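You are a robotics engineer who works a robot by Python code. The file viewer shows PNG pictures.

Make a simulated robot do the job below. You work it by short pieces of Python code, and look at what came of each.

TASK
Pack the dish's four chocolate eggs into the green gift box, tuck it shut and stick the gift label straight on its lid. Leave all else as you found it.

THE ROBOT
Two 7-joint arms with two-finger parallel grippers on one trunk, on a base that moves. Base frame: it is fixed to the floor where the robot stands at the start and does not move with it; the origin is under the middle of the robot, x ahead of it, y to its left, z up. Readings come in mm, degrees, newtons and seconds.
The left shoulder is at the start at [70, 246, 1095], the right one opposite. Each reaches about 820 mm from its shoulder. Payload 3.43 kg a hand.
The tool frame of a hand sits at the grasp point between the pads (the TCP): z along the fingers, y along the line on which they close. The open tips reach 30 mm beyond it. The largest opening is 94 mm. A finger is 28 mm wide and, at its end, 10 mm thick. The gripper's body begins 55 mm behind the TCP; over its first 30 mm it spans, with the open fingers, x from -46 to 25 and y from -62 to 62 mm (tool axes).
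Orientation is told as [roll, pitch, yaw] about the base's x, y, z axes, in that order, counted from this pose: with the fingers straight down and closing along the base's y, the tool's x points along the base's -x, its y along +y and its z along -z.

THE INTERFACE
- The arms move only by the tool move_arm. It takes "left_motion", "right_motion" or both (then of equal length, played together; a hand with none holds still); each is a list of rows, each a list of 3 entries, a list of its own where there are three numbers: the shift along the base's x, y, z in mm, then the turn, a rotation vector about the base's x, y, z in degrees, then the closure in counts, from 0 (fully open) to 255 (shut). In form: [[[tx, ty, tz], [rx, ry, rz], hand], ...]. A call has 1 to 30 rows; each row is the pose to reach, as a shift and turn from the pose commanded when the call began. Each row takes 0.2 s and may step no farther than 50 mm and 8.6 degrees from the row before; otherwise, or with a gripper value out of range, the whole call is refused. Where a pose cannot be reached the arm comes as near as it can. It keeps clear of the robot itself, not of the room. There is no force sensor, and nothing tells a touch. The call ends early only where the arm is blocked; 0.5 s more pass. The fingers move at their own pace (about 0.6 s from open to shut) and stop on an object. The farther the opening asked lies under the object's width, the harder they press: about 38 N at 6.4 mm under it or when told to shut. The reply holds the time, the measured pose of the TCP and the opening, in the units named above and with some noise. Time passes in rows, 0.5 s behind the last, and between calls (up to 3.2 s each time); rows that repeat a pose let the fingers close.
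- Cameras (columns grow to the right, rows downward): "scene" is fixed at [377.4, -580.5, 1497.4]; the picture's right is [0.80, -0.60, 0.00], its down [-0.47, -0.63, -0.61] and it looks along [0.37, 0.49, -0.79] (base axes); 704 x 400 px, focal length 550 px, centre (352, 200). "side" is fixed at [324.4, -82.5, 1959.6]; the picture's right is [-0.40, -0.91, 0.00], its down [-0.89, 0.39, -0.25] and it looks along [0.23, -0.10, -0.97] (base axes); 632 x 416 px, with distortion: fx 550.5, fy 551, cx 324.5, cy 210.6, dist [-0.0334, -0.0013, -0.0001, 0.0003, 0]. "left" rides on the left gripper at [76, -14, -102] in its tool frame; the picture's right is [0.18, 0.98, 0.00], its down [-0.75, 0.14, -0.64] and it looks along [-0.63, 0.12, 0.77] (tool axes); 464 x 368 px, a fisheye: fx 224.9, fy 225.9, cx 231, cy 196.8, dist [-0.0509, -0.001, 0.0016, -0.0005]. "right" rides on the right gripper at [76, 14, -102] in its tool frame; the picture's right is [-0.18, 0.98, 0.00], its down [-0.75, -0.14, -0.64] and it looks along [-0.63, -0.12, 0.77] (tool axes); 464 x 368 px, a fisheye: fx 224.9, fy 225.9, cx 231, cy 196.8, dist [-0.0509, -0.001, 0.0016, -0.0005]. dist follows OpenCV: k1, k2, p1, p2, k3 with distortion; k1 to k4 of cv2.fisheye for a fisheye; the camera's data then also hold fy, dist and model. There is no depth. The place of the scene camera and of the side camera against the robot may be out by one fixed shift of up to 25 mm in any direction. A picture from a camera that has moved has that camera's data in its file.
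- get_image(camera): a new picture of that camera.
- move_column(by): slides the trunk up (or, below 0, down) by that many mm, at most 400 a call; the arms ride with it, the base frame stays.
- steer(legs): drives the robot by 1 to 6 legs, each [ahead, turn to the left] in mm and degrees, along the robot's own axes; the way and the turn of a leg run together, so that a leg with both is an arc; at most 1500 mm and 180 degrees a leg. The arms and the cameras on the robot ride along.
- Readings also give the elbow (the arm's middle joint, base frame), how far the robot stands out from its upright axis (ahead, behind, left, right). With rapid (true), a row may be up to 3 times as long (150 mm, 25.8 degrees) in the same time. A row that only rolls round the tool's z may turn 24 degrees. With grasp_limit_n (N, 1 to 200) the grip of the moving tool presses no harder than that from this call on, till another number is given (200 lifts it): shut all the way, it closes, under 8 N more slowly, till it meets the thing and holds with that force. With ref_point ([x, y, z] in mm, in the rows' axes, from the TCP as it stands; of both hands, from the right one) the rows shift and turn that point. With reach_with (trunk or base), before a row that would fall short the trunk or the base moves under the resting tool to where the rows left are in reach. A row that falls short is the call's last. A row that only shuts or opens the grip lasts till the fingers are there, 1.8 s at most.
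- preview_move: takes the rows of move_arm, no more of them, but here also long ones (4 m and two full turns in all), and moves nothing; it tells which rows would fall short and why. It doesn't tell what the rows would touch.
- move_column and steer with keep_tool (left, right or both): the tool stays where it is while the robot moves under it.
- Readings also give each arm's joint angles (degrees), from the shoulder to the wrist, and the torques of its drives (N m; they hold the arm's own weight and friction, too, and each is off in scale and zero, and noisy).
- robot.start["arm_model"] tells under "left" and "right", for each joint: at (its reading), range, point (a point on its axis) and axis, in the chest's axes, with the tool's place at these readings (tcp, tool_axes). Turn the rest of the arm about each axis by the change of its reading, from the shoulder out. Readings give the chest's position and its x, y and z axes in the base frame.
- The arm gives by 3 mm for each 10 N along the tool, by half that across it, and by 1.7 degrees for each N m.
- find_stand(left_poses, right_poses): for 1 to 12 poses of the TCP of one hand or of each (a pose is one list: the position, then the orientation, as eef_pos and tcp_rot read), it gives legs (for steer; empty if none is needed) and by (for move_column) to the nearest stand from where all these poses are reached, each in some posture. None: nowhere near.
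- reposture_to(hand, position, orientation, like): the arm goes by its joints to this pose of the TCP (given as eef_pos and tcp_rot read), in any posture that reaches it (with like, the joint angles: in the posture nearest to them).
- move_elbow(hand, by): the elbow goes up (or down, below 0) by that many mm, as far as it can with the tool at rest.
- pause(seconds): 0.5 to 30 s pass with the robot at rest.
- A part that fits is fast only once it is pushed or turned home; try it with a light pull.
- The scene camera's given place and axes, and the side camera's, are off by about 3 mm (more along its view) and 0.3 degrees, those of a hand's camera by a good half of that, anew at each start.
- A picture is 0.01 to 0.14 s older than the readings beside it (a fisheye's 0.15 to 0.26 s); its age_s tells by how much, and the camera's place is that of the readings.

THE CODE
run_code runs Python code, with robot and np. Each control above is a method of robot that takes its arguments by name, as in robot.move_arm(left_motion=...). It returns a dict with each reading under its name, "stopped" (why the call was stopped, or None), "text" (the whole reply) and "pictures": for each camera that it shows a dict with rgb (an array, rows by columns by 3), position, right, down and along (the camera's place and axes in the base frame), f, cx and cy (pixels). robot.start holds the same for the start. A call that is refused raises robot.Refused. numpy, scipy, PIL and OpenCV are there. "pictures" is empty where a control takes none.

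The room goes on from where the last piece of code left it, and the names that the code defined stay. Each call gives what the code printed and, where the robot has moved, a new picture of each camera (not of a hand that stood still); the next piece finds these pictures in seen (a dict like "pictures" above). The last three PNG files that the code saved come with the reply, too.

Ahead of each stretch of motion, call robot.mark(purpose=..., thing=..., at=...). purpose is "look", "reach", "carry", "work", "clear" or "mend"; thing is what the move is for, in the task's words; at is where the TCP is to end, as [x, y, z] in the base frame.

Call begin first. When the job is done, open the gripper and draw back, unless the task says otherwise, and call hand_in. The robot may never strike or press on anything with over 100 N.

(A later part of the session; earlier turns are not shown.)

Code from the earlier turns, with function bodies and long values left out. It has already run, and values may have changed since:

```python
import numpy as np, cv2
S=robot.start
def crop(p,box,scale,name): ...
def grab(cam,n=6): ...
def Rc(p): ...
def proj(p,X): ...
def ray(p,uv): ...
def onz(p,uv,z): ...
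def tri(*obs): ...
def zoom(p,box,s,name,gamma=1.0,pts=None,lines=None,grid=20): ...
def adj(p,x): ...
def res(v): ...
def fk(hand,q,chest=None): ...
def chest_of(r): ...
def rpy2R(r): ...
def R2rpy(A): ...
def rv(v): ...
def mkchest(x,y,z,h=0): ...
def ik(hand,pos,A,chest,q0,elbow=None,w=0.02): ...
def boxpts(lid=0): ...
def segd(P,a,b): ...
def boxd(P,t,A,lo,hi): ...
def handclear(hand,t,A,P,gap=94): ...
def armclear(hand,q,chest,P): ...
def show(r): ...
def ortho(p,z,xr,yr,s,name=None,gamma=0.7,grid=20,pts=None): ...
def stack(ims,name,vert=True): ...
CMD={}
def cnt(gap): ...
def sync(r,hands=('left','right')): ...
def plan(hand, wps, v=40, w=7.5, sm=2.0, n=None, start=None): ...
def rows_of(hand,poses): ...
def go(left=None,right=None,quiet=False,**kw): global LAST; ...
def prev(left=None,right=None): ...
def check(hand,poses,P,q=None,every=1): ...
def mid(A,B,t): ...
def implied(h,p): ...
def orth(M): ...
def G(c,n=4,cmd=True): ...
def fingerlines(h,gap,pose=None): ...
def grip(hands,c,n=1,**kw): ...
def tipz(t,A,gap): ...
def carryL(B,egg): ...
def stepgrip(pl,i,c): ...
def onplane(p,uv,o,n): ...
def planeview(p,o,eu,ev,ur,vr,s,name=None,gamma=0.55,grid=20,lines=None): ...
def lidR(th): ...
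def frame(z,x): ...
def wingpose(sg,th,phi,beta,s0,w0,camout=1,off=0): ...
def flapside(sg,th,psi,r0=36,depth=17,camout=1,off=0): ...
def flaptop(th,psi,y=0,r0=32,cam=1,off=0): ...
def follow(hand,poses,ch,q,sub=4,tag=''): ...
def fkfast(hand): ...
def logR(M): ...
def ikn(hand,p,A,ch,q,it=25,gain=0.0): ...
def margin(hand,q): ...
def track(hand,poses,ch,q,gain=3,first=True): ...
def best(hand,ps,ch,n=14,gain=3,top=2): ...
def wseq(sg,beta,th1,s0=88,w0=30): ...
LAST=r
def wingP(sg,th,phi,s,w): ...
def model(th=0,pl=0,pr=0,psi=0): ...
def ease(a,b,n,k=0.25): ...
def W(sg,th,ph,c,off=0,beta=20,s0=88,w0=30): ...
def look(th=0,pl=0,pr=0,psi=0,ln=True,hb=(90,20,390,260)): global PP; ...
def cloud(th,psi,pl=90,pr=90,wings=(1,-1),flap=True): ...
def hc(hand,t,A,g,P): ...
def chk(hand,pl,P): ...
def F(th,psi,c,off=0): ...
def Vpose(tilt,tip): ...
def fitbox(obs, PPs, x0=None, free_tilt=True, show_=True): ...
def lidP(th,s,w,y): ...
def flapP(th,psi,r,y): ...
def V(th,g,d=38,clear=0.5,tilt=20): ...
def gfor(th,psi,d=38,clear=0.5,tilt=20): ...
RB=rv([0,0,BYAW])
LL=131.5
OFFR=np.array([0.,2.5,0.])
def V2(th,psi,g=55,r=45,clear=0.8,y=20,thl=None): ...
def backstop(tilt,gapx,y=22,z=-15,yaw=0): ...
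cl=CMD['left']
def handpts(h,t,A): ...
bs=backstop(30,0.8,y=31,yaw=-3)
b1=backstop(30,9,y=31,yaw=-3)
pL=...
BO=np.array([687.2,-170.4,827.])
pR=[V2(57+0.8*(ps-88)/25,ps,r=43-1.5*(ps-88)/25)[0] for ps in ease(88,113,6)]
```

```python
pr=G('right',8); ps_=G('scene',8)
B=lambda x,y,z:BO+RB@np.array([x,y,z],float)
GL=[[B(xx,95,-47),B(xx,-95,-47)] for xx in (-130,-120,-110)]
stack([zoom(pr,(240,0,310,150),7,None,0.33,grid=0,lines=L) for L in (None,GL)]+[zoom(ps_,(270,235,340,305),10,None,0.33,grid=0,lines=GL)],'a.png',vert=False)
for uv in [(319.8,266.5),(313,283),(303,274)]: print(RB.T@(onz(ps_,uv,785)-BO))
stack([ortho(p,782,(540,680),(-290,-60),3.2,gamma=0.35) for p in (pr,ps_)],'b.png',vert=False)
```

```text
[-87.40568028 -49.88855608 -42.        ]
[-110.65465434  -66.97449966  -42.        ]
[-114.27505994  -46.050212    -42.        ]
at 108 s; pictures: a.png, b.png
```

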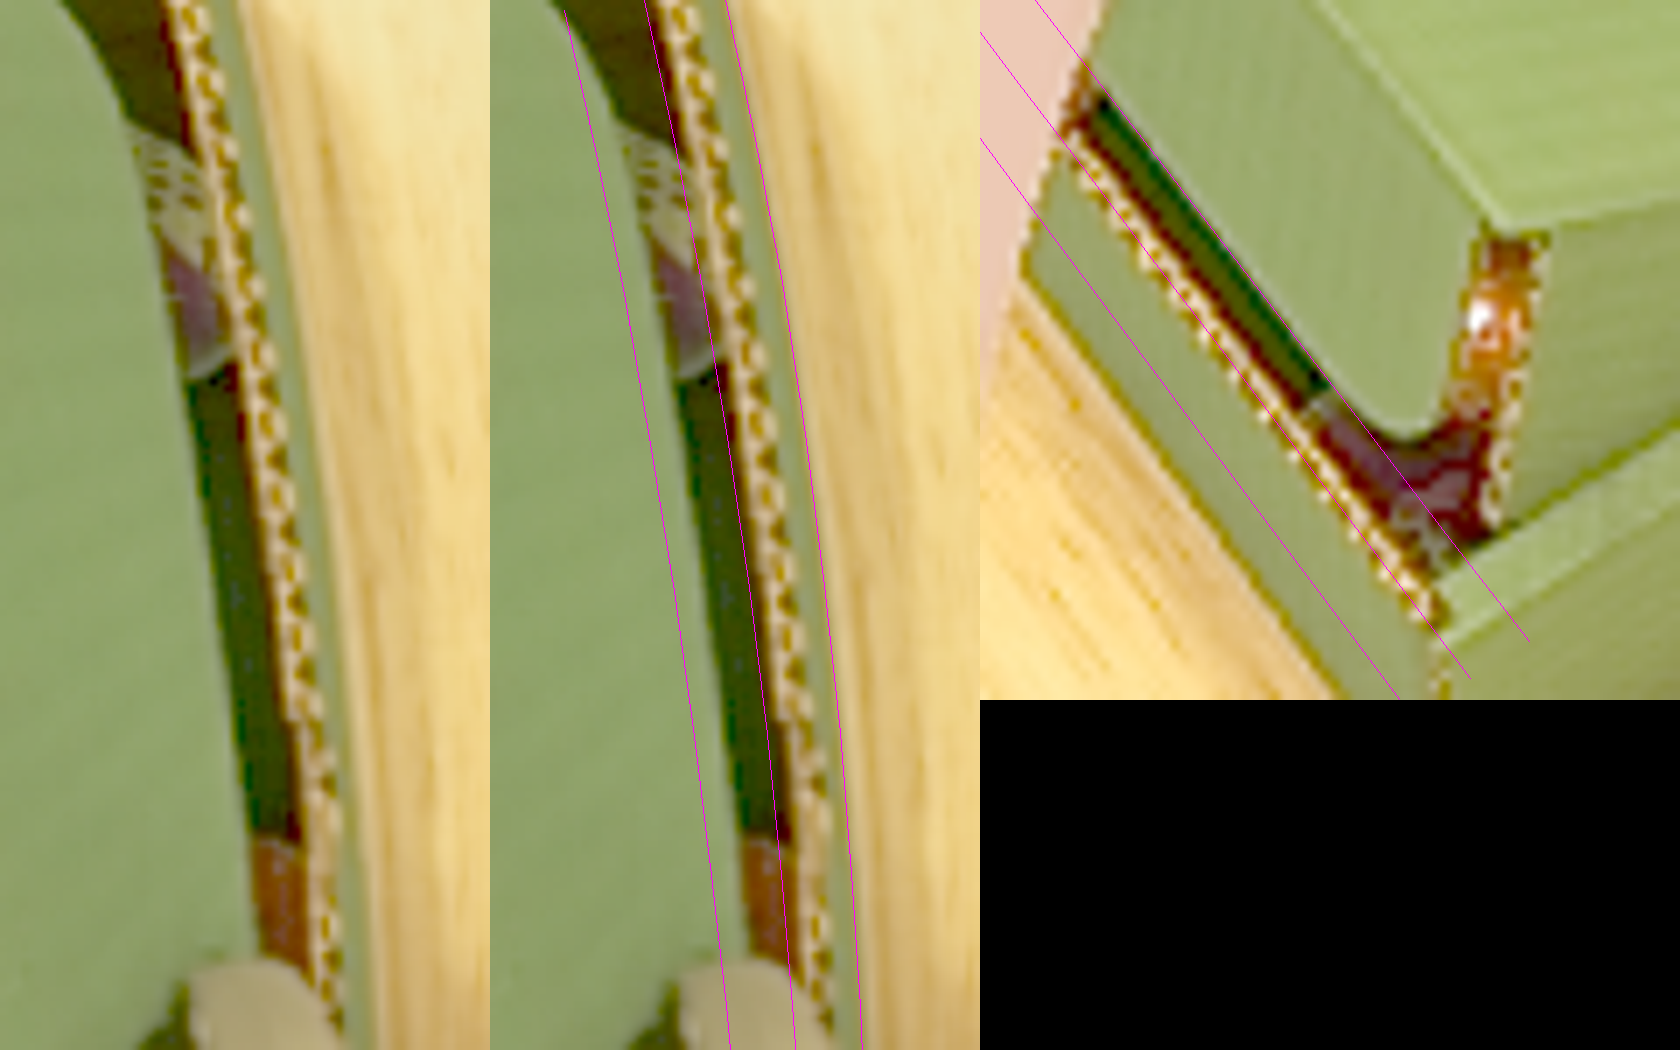

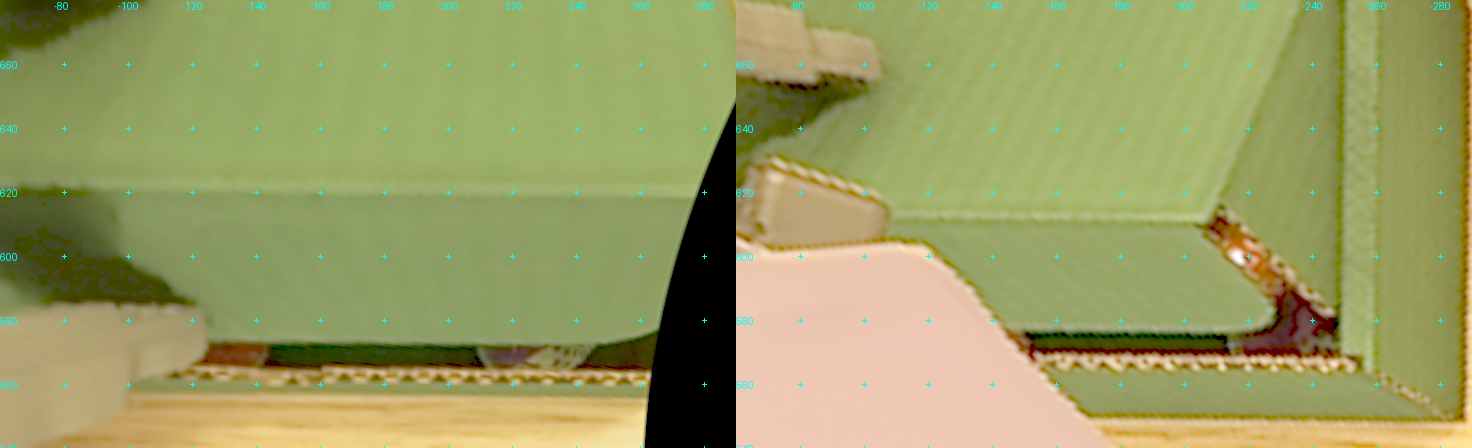

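```python
def PZ(th,d,g,tilt,clear=0.3,y=20):
    A=RB@rv([0,-tilt,0])@rpy2R([0,0,90]); bt=lidP(th,LL-d,-1.5-clear,y)
    return [bt+A[:,1]*g/2-30*A[:,2]+OFFR,A,cnt(g)]
us=ease(0,1,6)
seq=[V2(57.8+10.2*u,113-2*u,r=41.5-5.5*u,clear=.8-.5*u) for u in us]
print([(round(s_[1],1),round(s_[2],1)) for s_ in seq])
t_,d_=seq[-1][1:]
pR=[s_[0] for s_ in seq]+[PZ(68.5,d_,62,t_),PZ(69,d_,70,t_),PZ(69.5,d_,70,t_)]+[PZ(th,d_,70,t_) for th in ease(69.5,76,3)]
for x_,th in zip(pR[5:],[68,68.5,69,69.5,71,74,76]): print(th,round(hc('right',*x_,np.array([B(-133,y,z) for y in np.linspace(-20,60,17) for z in (0,-10,-20)]))['fing'],1),end='; ')
robot.mark(purpose='work',thing="gift box's lid: tuck the flap in and press shut",at=PZ(90,d_,70,t_)[0].round().tolist())
r=go(None,pR); print(r['right_joint torques'])
look(76,90,90,104)
```

```text
[(16.3, np.float64(51.6)), (16.8, np.float64(52.0)), (17.4, np.float64(52.4)), (18.0, np.float64(52.7)), (18.6, np.float64(53.0)), (18.8, np.float64(53.1))]
68 10.1; 68.5 9.2; 69 9.3; 69.5 8.9; 71 8.1; 74 8.2; 76 9.1; right t 110.6 pos [569.7, -145.9, 869.6] err [0.6, 0.3, 4.8] [0.3, -0.6, -0.0] gap 69.8 q [119, 10, 57, 96, -64, -69, 10] elbow [380, -425, 1186]
[11.21, -0.04, 3.5, 1.43, 0.93, 0.28, 0.05]
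at 111 s; pictures: scene, right, side, a.png, c.png
```

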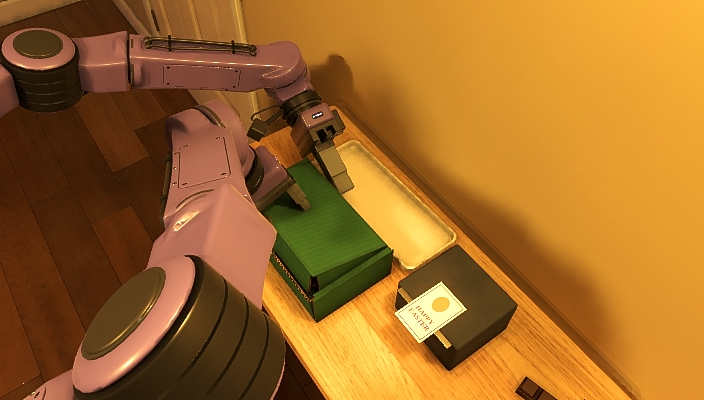

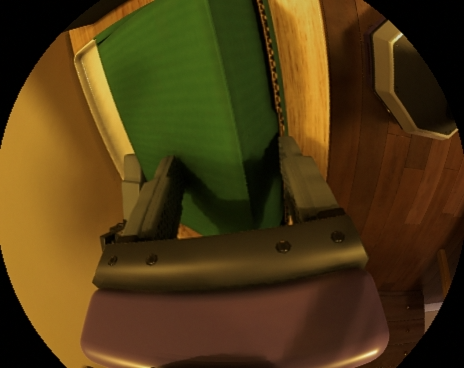

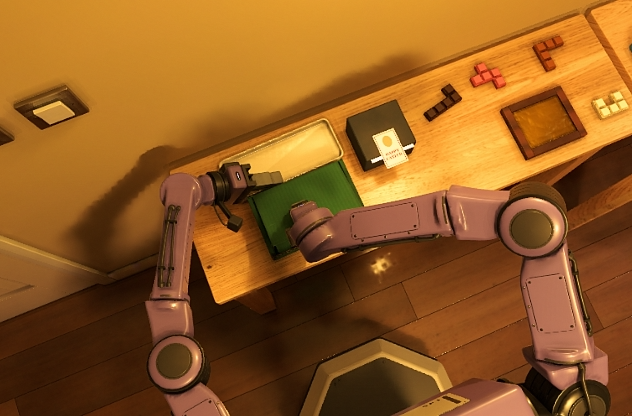

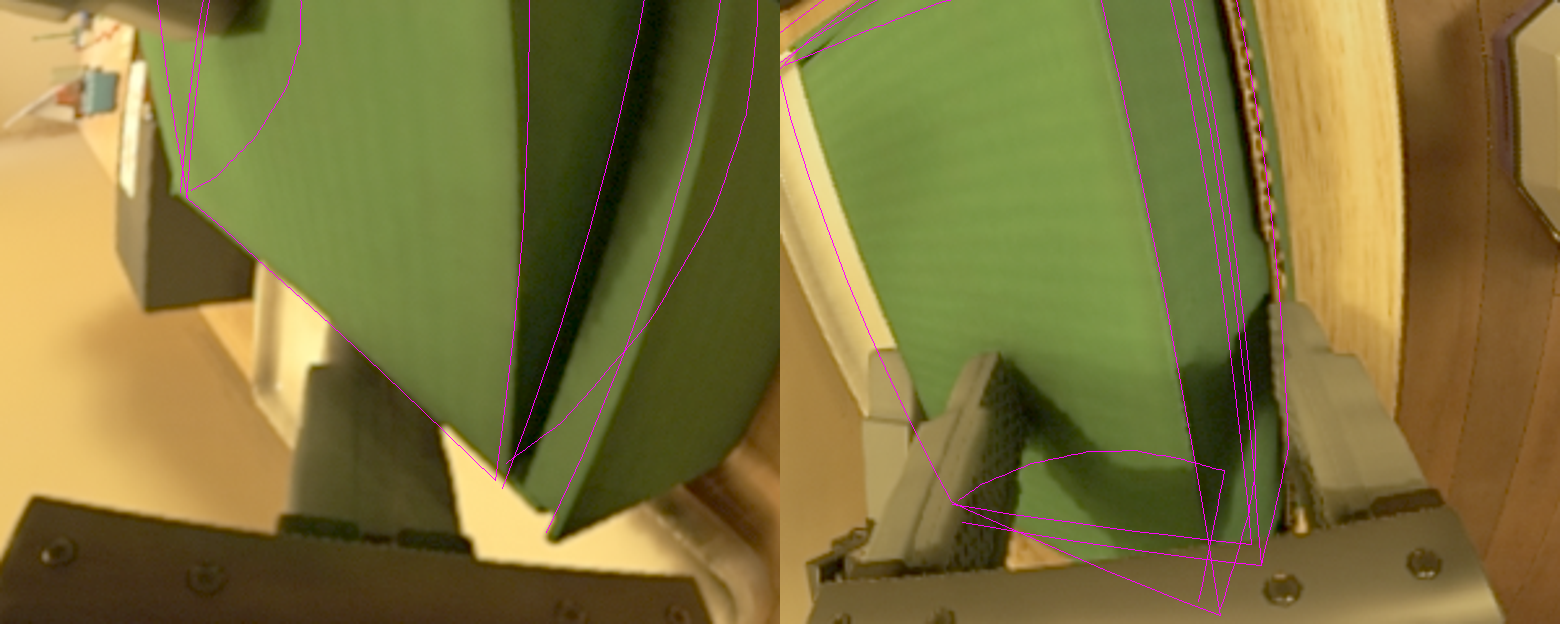

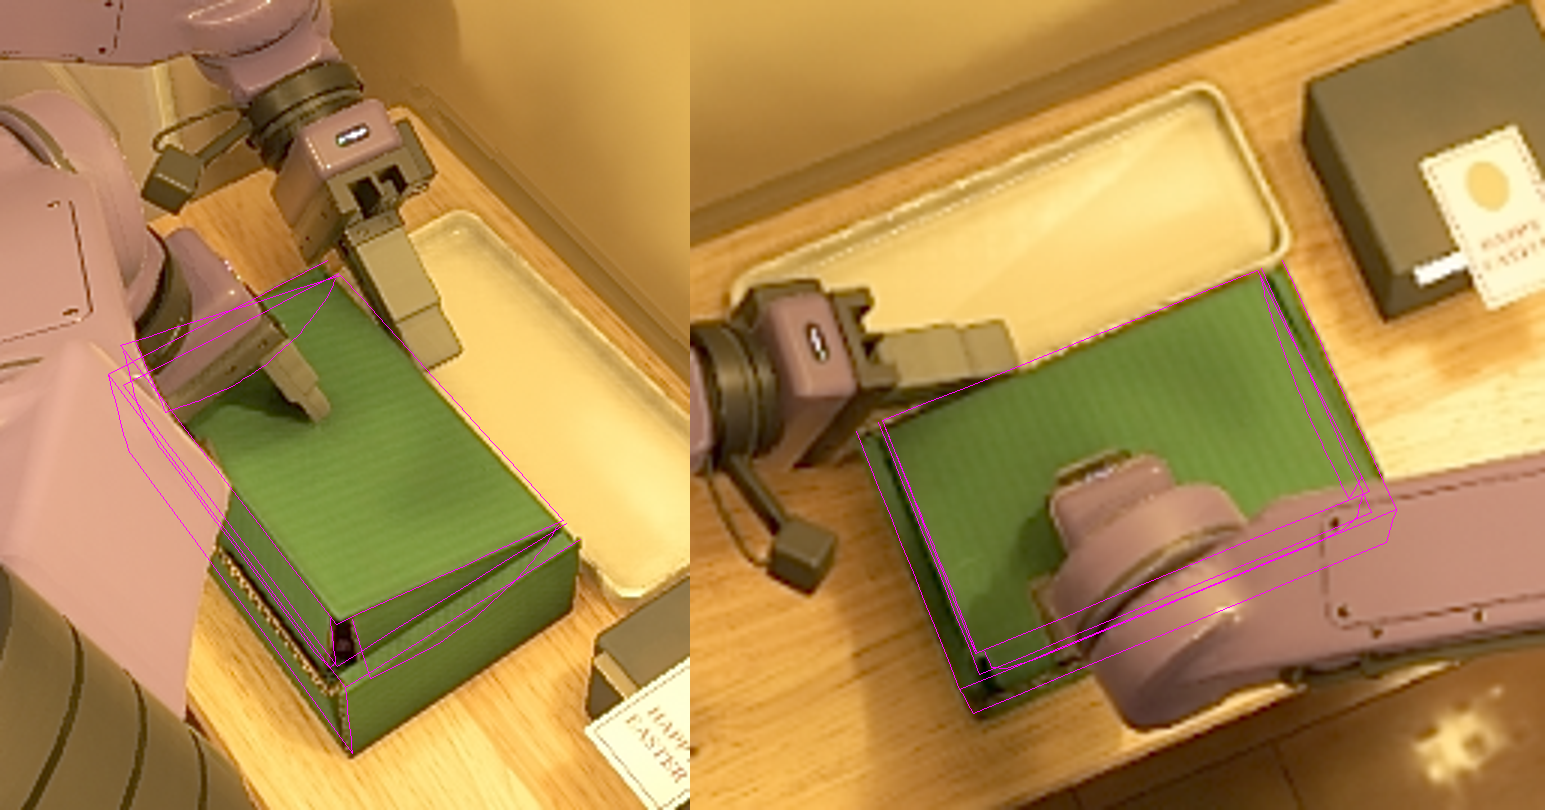

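```python
pr=G('right',8); ps_=G('scene',8); pl_=G('left',6); sd_=G('side',6)
stack([zoom(pr,(200,0,320,240),4.5,None,0.4,grid=10),zoom(ps_,(255,230,400,330),7.5,None,0.45,grid=10)],'a.png',vert=False)
zoom(pl_,(120,0,440,240),4,'b.png',0.4,grid=0)
zoom(sd_,(235,150,375,270),8,'c.png',0.45,grid=10)
```

```text
at 111 s; pictures: a.png, b.png, c.png
```

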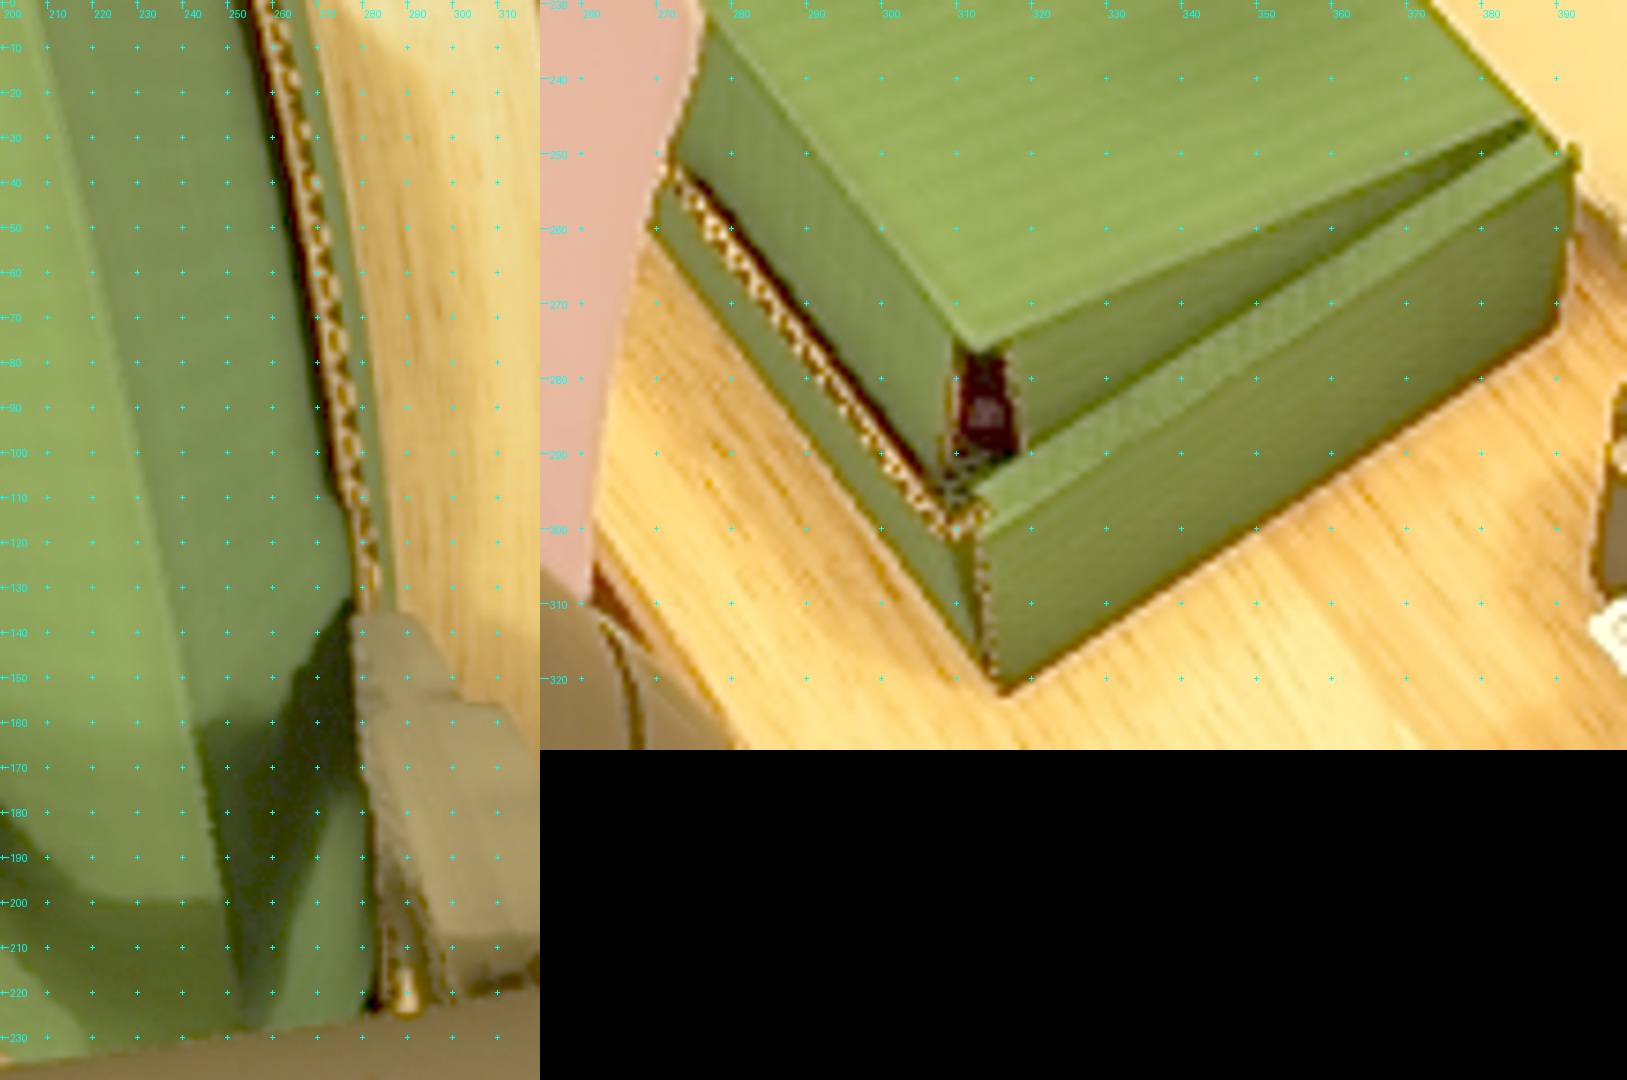

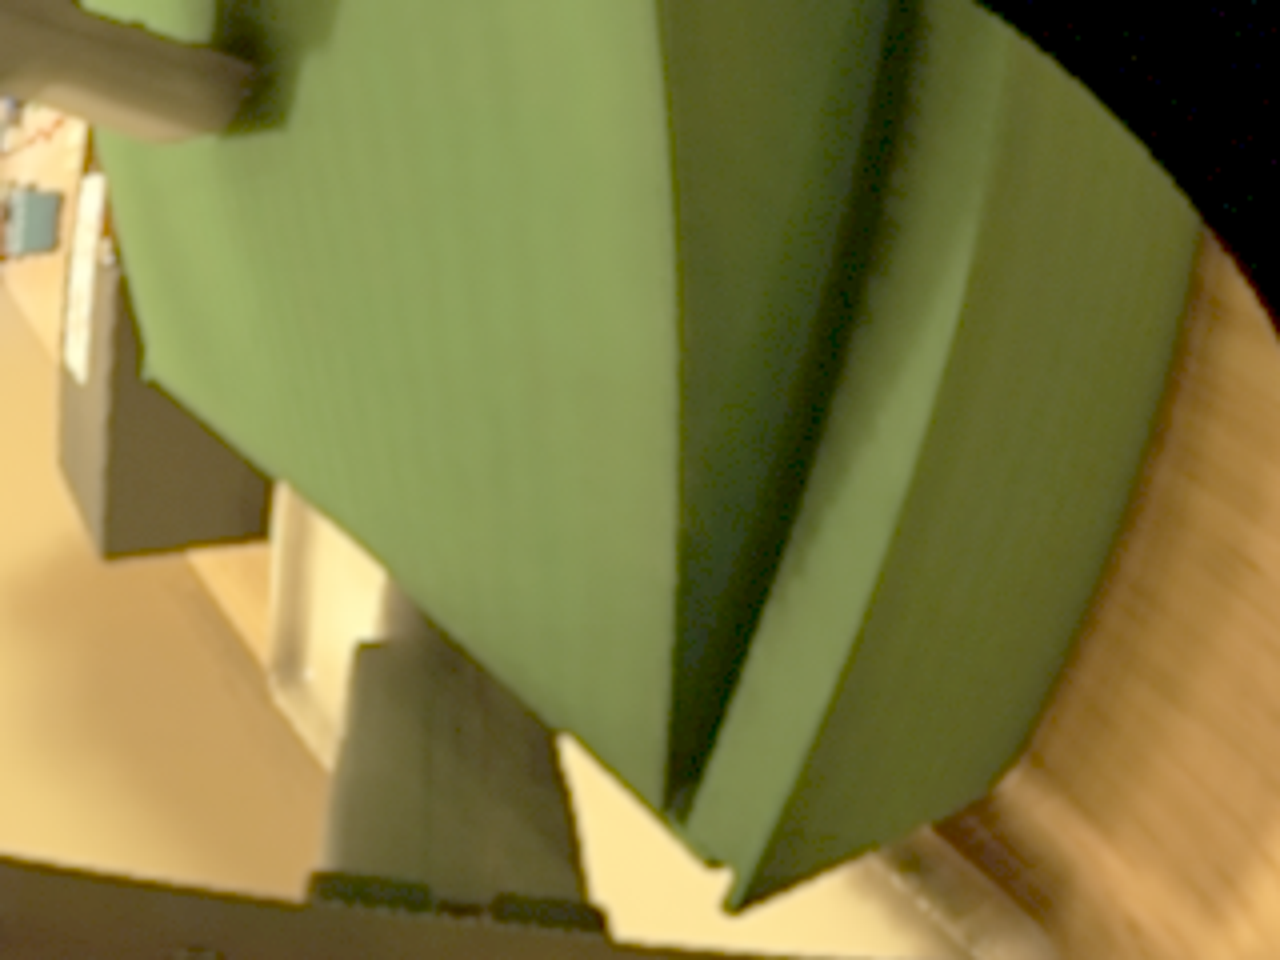

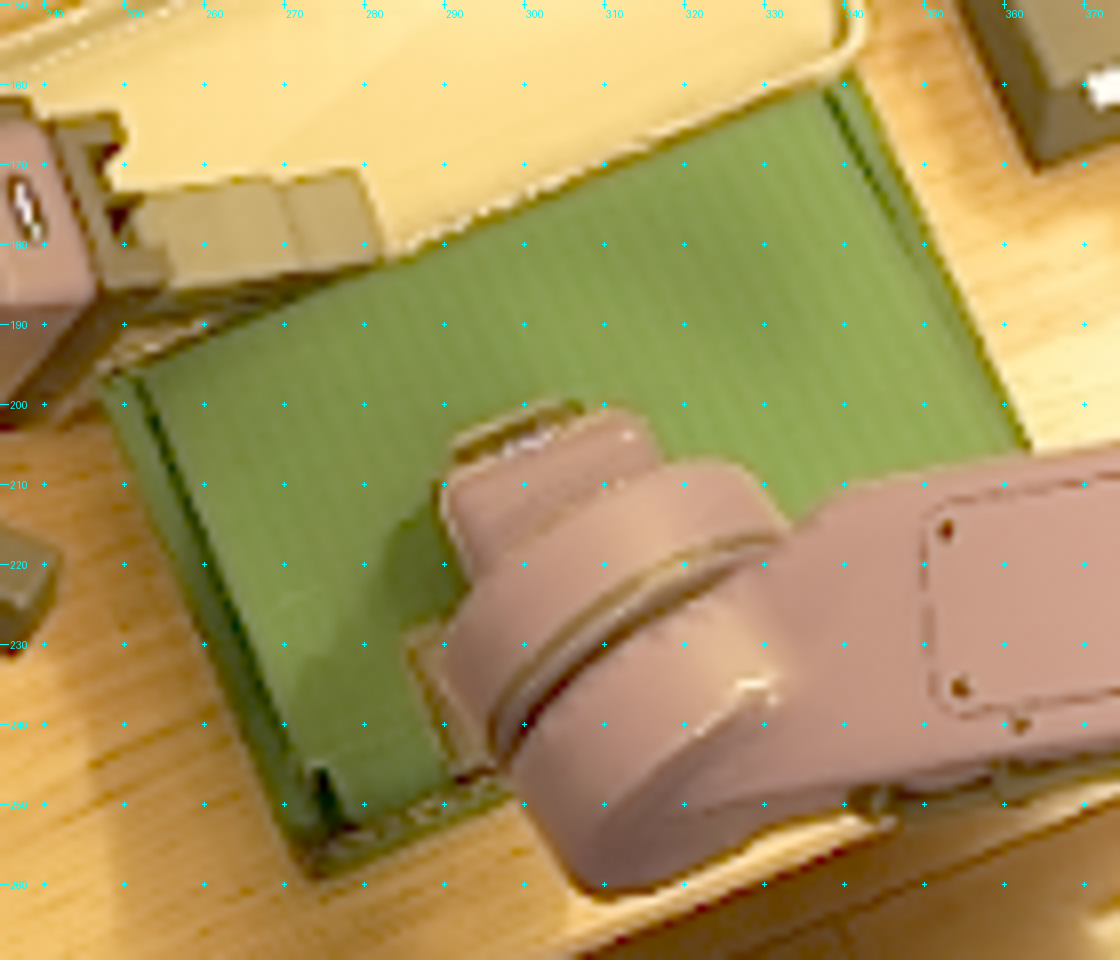

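```python
PPj={'scene':ps_,'side':sd_,'left':pl_,'right':pr}
obs={'left':dict(BLt=(303,227.5)),
'scene':dict(FRt=(313.3,301.3),FRb=(316.3,322.3),BRt=(392.5,249.5),BRb=(390,273),lidR=(313,276.7)),
'side':dict(BLt=(246.5,196.5),BRt=(341,157.5),FLb=(274,259.5),lidL=(271.5,245))}
x0=np.r_[685,-170,827,0,0,-0.8,74,109,133,67,131.5,np.zeros(12)]
x=fitbox(obs,PPj,x0,free_tilt=False)
t,A=np.array(LAST['right_eef_pos']),rpy2R(LAST['right_tcp_rot']); bt=t+A@np.array([0,-35,30]); ft=t+A@np.array([0,35,30])
print('back tip',bt.round(1),'front tip',ft.round(1),'theta from finger',np.degrees(np.arctan2(x[0]-bt[0],bt[2]-1.5-x[2])).round(1))
BO=x[:3].copy(); BYAW=x[5]; RB=rv([0,0,BYAW])
stack([zoom(ps_,(255,230,400,330),7,None,0.45,grid=0,lines=model(x[6],90,90,ps)) for ps in (100,)]+[zoom(pr,(200,0,320,240),3.5,None,0.4,grid=0,lines=model(x[6],90,90,100))],'a.png',vert=False)
```

```text
hinge [ 685.3 -169.7  824.5] rot [ 0.  -0.  -0.3] theta 73.8 dims [108.9 134.1  65.9 130.7] cams [-2.2 -0.6 -0.9 -0.   0.2 -0.1  0.   0.  -0.   0.   0.  -0. ] cost 3.9
{'FLt': [551.9, -60.0, 824.5], 'FLb': [551.9, -60.0, 758.6], 'FRt': [550.6, -277.8, 824.5], 'FRb': [550.6, -277.8, 758.6], 'BLt': [687.5, -60.8, 824.5], 'BLb': [687.5, -60.8, 758.6], 'BRt': [686.2, -278.6, 824.5], 'BRb': [686.2, -278.6, 758.6], 'lidL': [560.8, -72.0, 862.5], 'lidR': [559.6, -266.0, 862.5]}
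back tip [ 612.7 -146.4  852.9] front tip [ 546.7 -145.4  829.7] theta from finger 69.7
at 111 s; pictures: a.png
```

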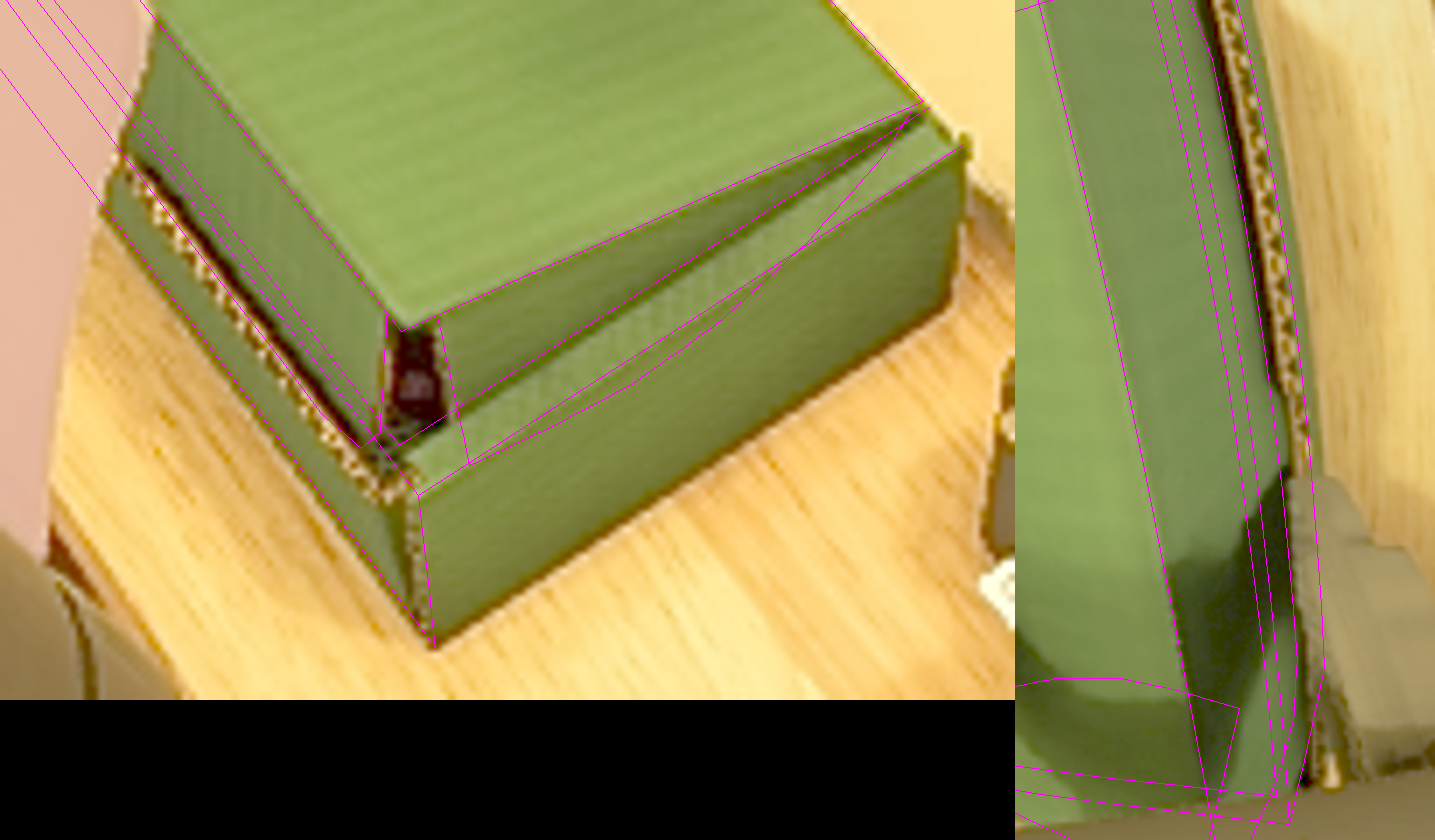

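```python
q=np.array(LAST['right_joint angles']); pts,axs,t,A=fk('right',q,chest_of(LAST)); print('fk tcp',t.round(1),LAST['right_eef_pos'],LAST['right_tcp_rot'])
def tq(p,F): return np.array([-axs[i]@np.cross((p-pts[i])/1000,F) for i in range(7)])
bt=t+A@np.array([0,-35,30]); ft=t+A@np.array([0,37,30])
print('read',LAST['right_joint torques'])
print('hand weight 10N',tq(t-A[:,2]*100,np.array([0,0,-10.])).round(2))
for n,p in (('back',bt),('front',ft)):
    print(n,'up15',tq(p,np.array([0,0,15.])).round(2),'x5',tq(p,np.array([5.,0,0])).round(2))
for k,r_ in (('start',S),):
    pts2,axs2,t2,A2=fk('right',r_['right_joint angles'],chest_of(r_)); print(k,r_['right_joint torques'],[round(-axs2[i]@np.cross((t2-A2[:,2]*100-pts2[i])/1000,[0,0,-10]),2) for i in range(7)])
```

```text
fk tcp [ 569.7 -146.8  870.6] [569.7, -145.9, 869.6] [-19.4, -0.3, 89.2]
read [11.21, -0.04, 3.5, 1.43, 0.93, 0.28, 0.05]
hand weight 10N [ 4.16  1.24  2.9  -1.75 -0.25 -0.05 -0.  ]
back up15 [-7.38 -1.86 -4.56  3.23  1.34  0.24  0.  ] x5 [-1.02 -1.09  0.41  1.97  0.82  0.14  0.  ]
front up15 [-6.36 -1.86 -4.38  2.69  0.48  0.08 -0.  ] x5 [-1.14 -1.09  0.39  2.04  0.92  0.16 -0.  ]
start [13.4, -3.6, 1.21, -5.45, -0.15, 0.07, 0.02] [np.float64(3.65), np.float64(-1.42), np.float64(0.4), np.float64(-2.7), np.float64(-0.0), np.float64(-0.0), np.float64(-0.0)]
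at 111 s; pictures: none, as the robot has not moved
```

```python
cr=CMD['right']
pR=[[cr[0]+np.array([0.8,0,7.0])*u,cr[1],cr[2]] for u in (0.5,1.0)]
robot.mark(purpose='mend',thing="gift box's lid: ease off, something inside stops it",at=pR[-1][0].round().tolist())
r=go(None,pR); print(r['right_joint torques'])
pr2=G('right',8); ps2=G('scene',8); pl2=G('left',6); sd2=G('side',6)
stack([zoom(p,(262,235,345,330),9,None,0.45,grid=10) for p in (ps_,ps2)],'a.png',vert=False)
stack([zoom(p,(240,0,430,240),4,None,0.4,grid=20) for p in (pl_,pl2)],'b.png',vert=False)
stack([zoom(p,(235,185,305,270),10,None,0.4,grid=10) for p in (sd_,sd2)],'c.png',vert=False)
```

```text
right t 111.2 pos [569.8, -146.1, 869.7] err [-0.1, 0.1, -2.1] [0.2, -0.1, -0.0] gap 70.0 q [120, 10, 57, 96, -63, -69, 10] elbow [379, -424, 1187]
[18.79, 2.07, 6.95, -2.46, -0.14, -0.04, 0.04]
at 111 s; pictures: scene, side, a.png, b.png, c.png
```

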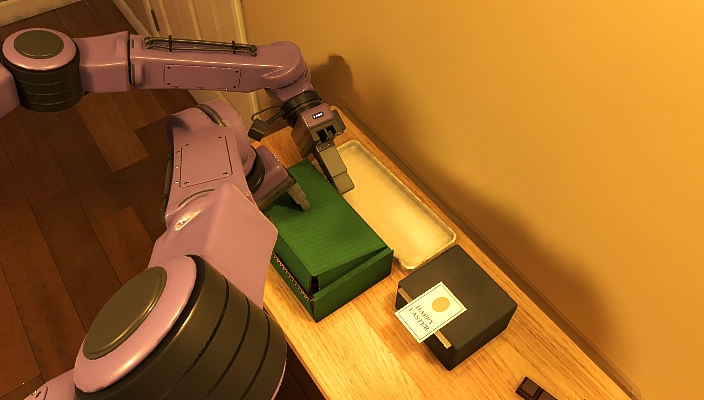

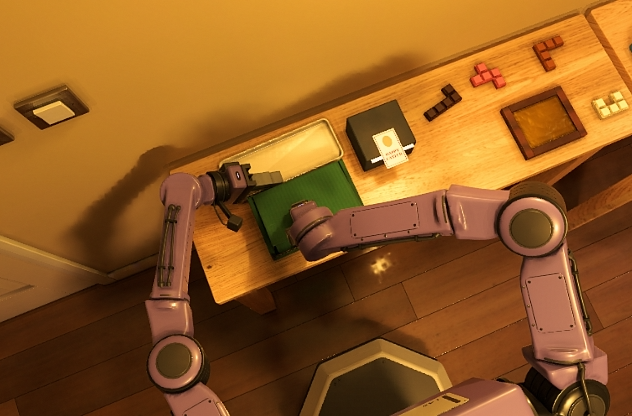

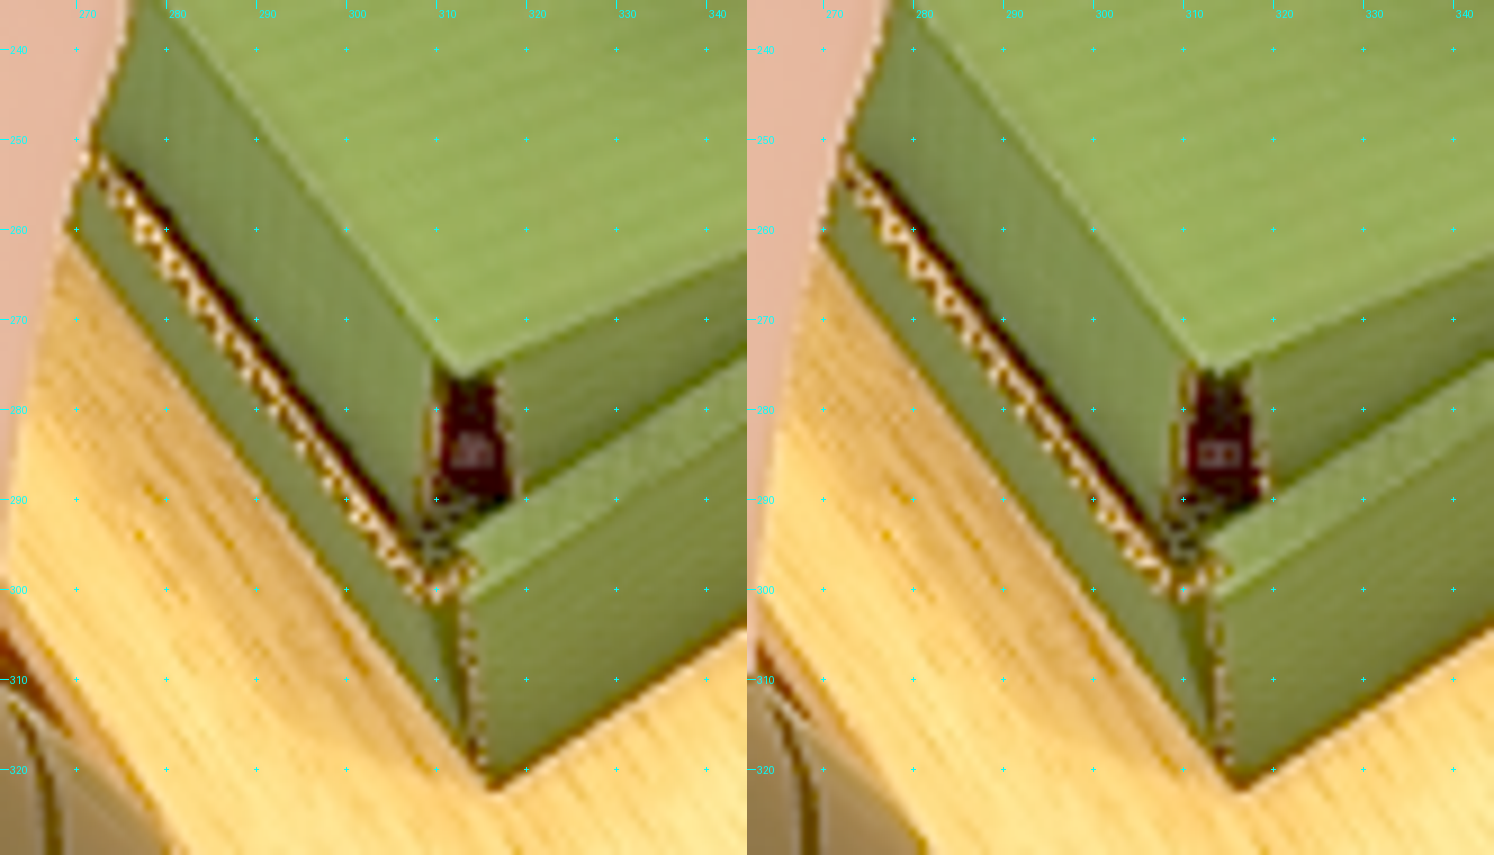

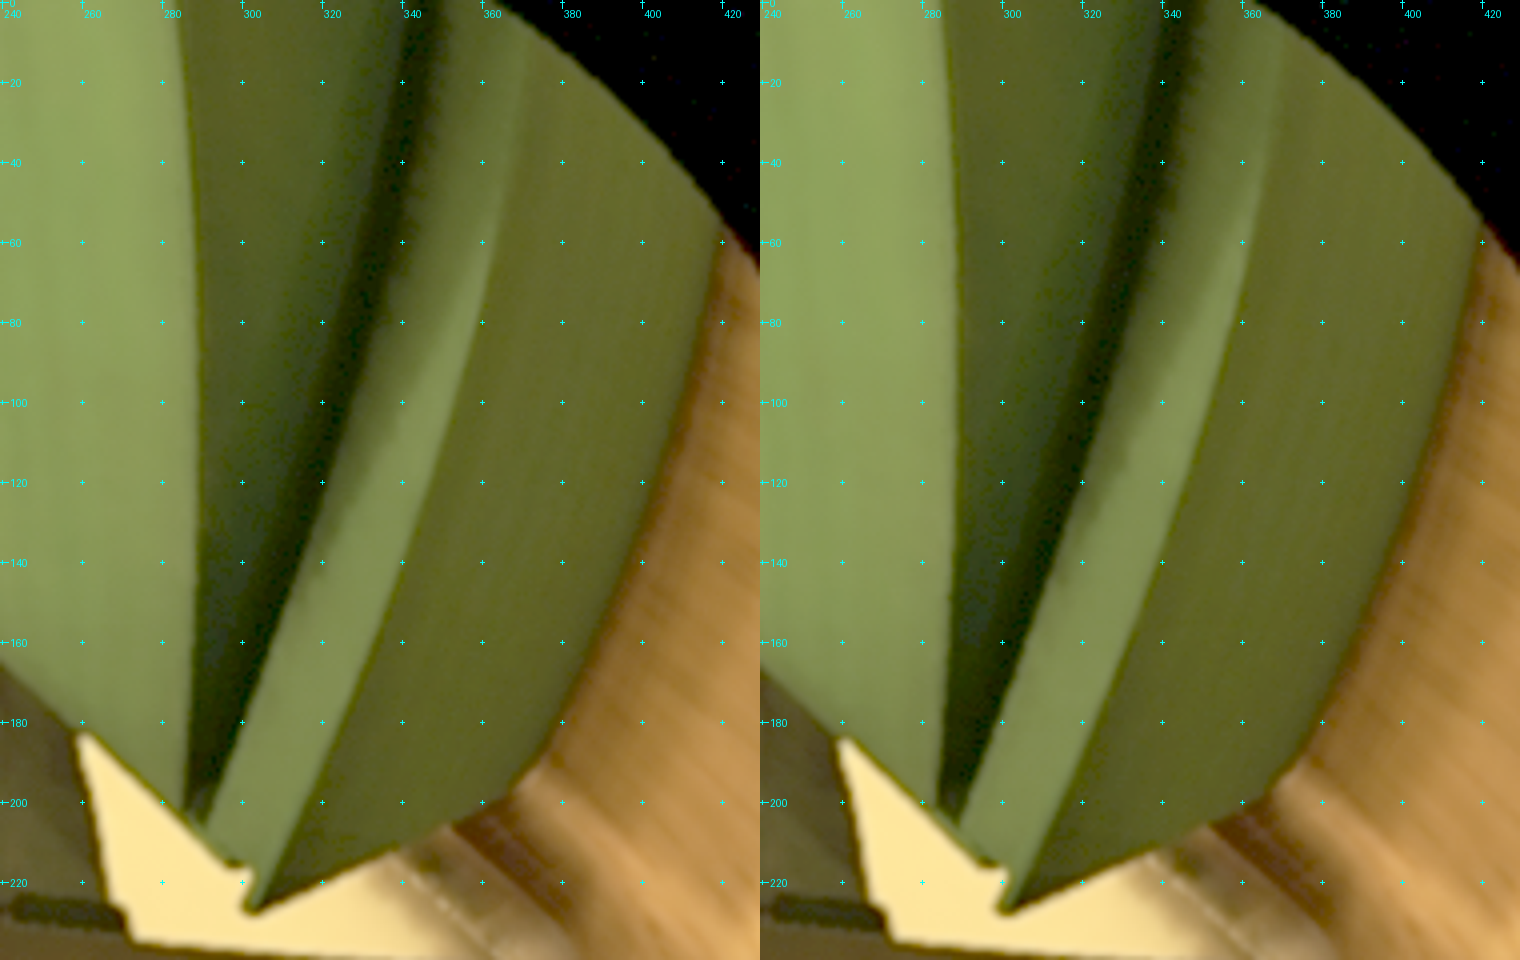

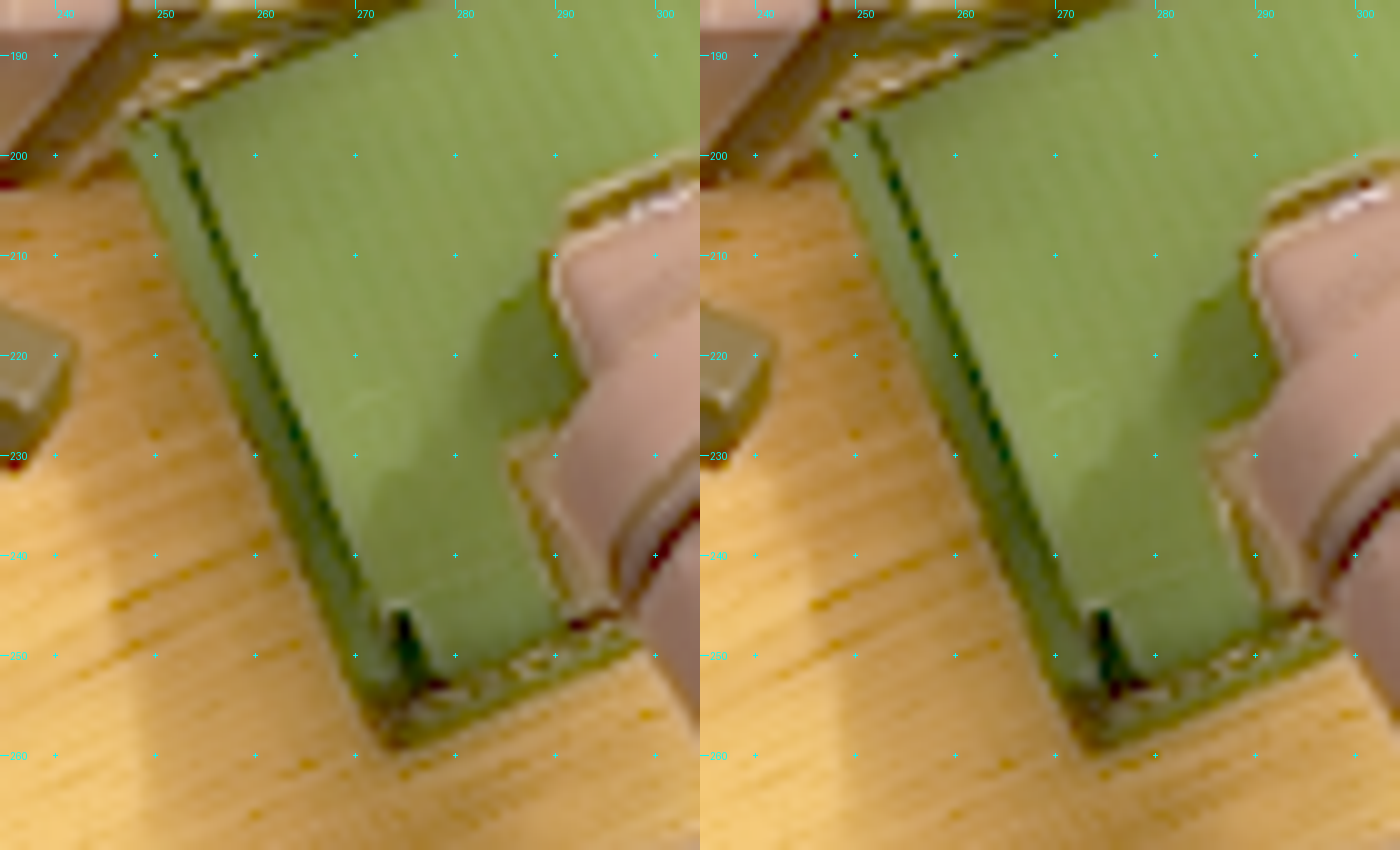

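```python
BO=np.array([685.3,-169.8,825.5]); BYAW=-0.3; RB=rv([0,0,BYAW])
cl=CMD['left']; cr=CMD['right']
AN=frame([0,-np.cos(np.radians(30)),-np.sin(np.radians(30))],[-1,0,0])
tipc=np.array([603,-60.3+4.5,797.]); CONT=tipc-30*AN[:,2]
start=CONT+[0,67,0]
pL=plan('left',[(cl[0]+[8,10,6],cl[1],None,10),(cl[0]+[8,105,25],cl[1],None),(start+[25,-8,8],AN,None),(start,AN,None)])
chk('left',pL,cloud(73.5,100))
r1_=[cr[0]+cr[1][:,1]*8+[0,0,1.5],cr[1],cnt(86)]
pR=[[cr[0]+[0,0,3],cr[1],cr[2]],[r1_[0]+[0,0,4],cr[1],cnt(86)],[r1_[0]+[0,0,4],cr[1],cnt(86)],[r1_[0]+[0,0,4],cr[1],cnt(86)],r1_]
prev(pL,pR)
robot.mark(purpose='mend',thing='gift box: roll an egg from under the left wing',at=start.round().tolist())
r=go(pL,pR); print(r['right_joint torques'])
look(73.5,90,90,100)
zoom(PP['left'],(120,0,380,200),5,'b.png',0.35,grid=0)
```

```text
fing [4, 7, 10, 10, 23, 38, 41, 32, 29]
   body [13, 23, 47, 59, 60, 52, 43, 41, 41]
   cam [54, 63, 86, 120, 131, 126, 115, 108, 106]
   wr [45, 54, 76, 101, 102, 97, 90, 86, 85]
preview: every row is in reach
left t 113.4 pos [602.5, 37.4, 810.2] err [-0.5, 0.2, -1.8] [-0.5, -0.2, 0.1] gap 0.2 q [78, 56, 82, 81, -9, -68, 14] elbow [306, 319, 1015]
right t 113.4 pos [562.7, -146.4, 869.1] err [0.4, -0.3, -1.6] [0.2, 0.0, 0.0] gap 85.9 q [120, 10, 57, 98, -63, -68, 11] elbow [378, -426, 1191]
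[19.21, 1.55, 7.36, -3.04, -0.42, 0.07, 0.02]
at 113 s; pictures: scene, right, left, side, a.png, c.png, b.png
```

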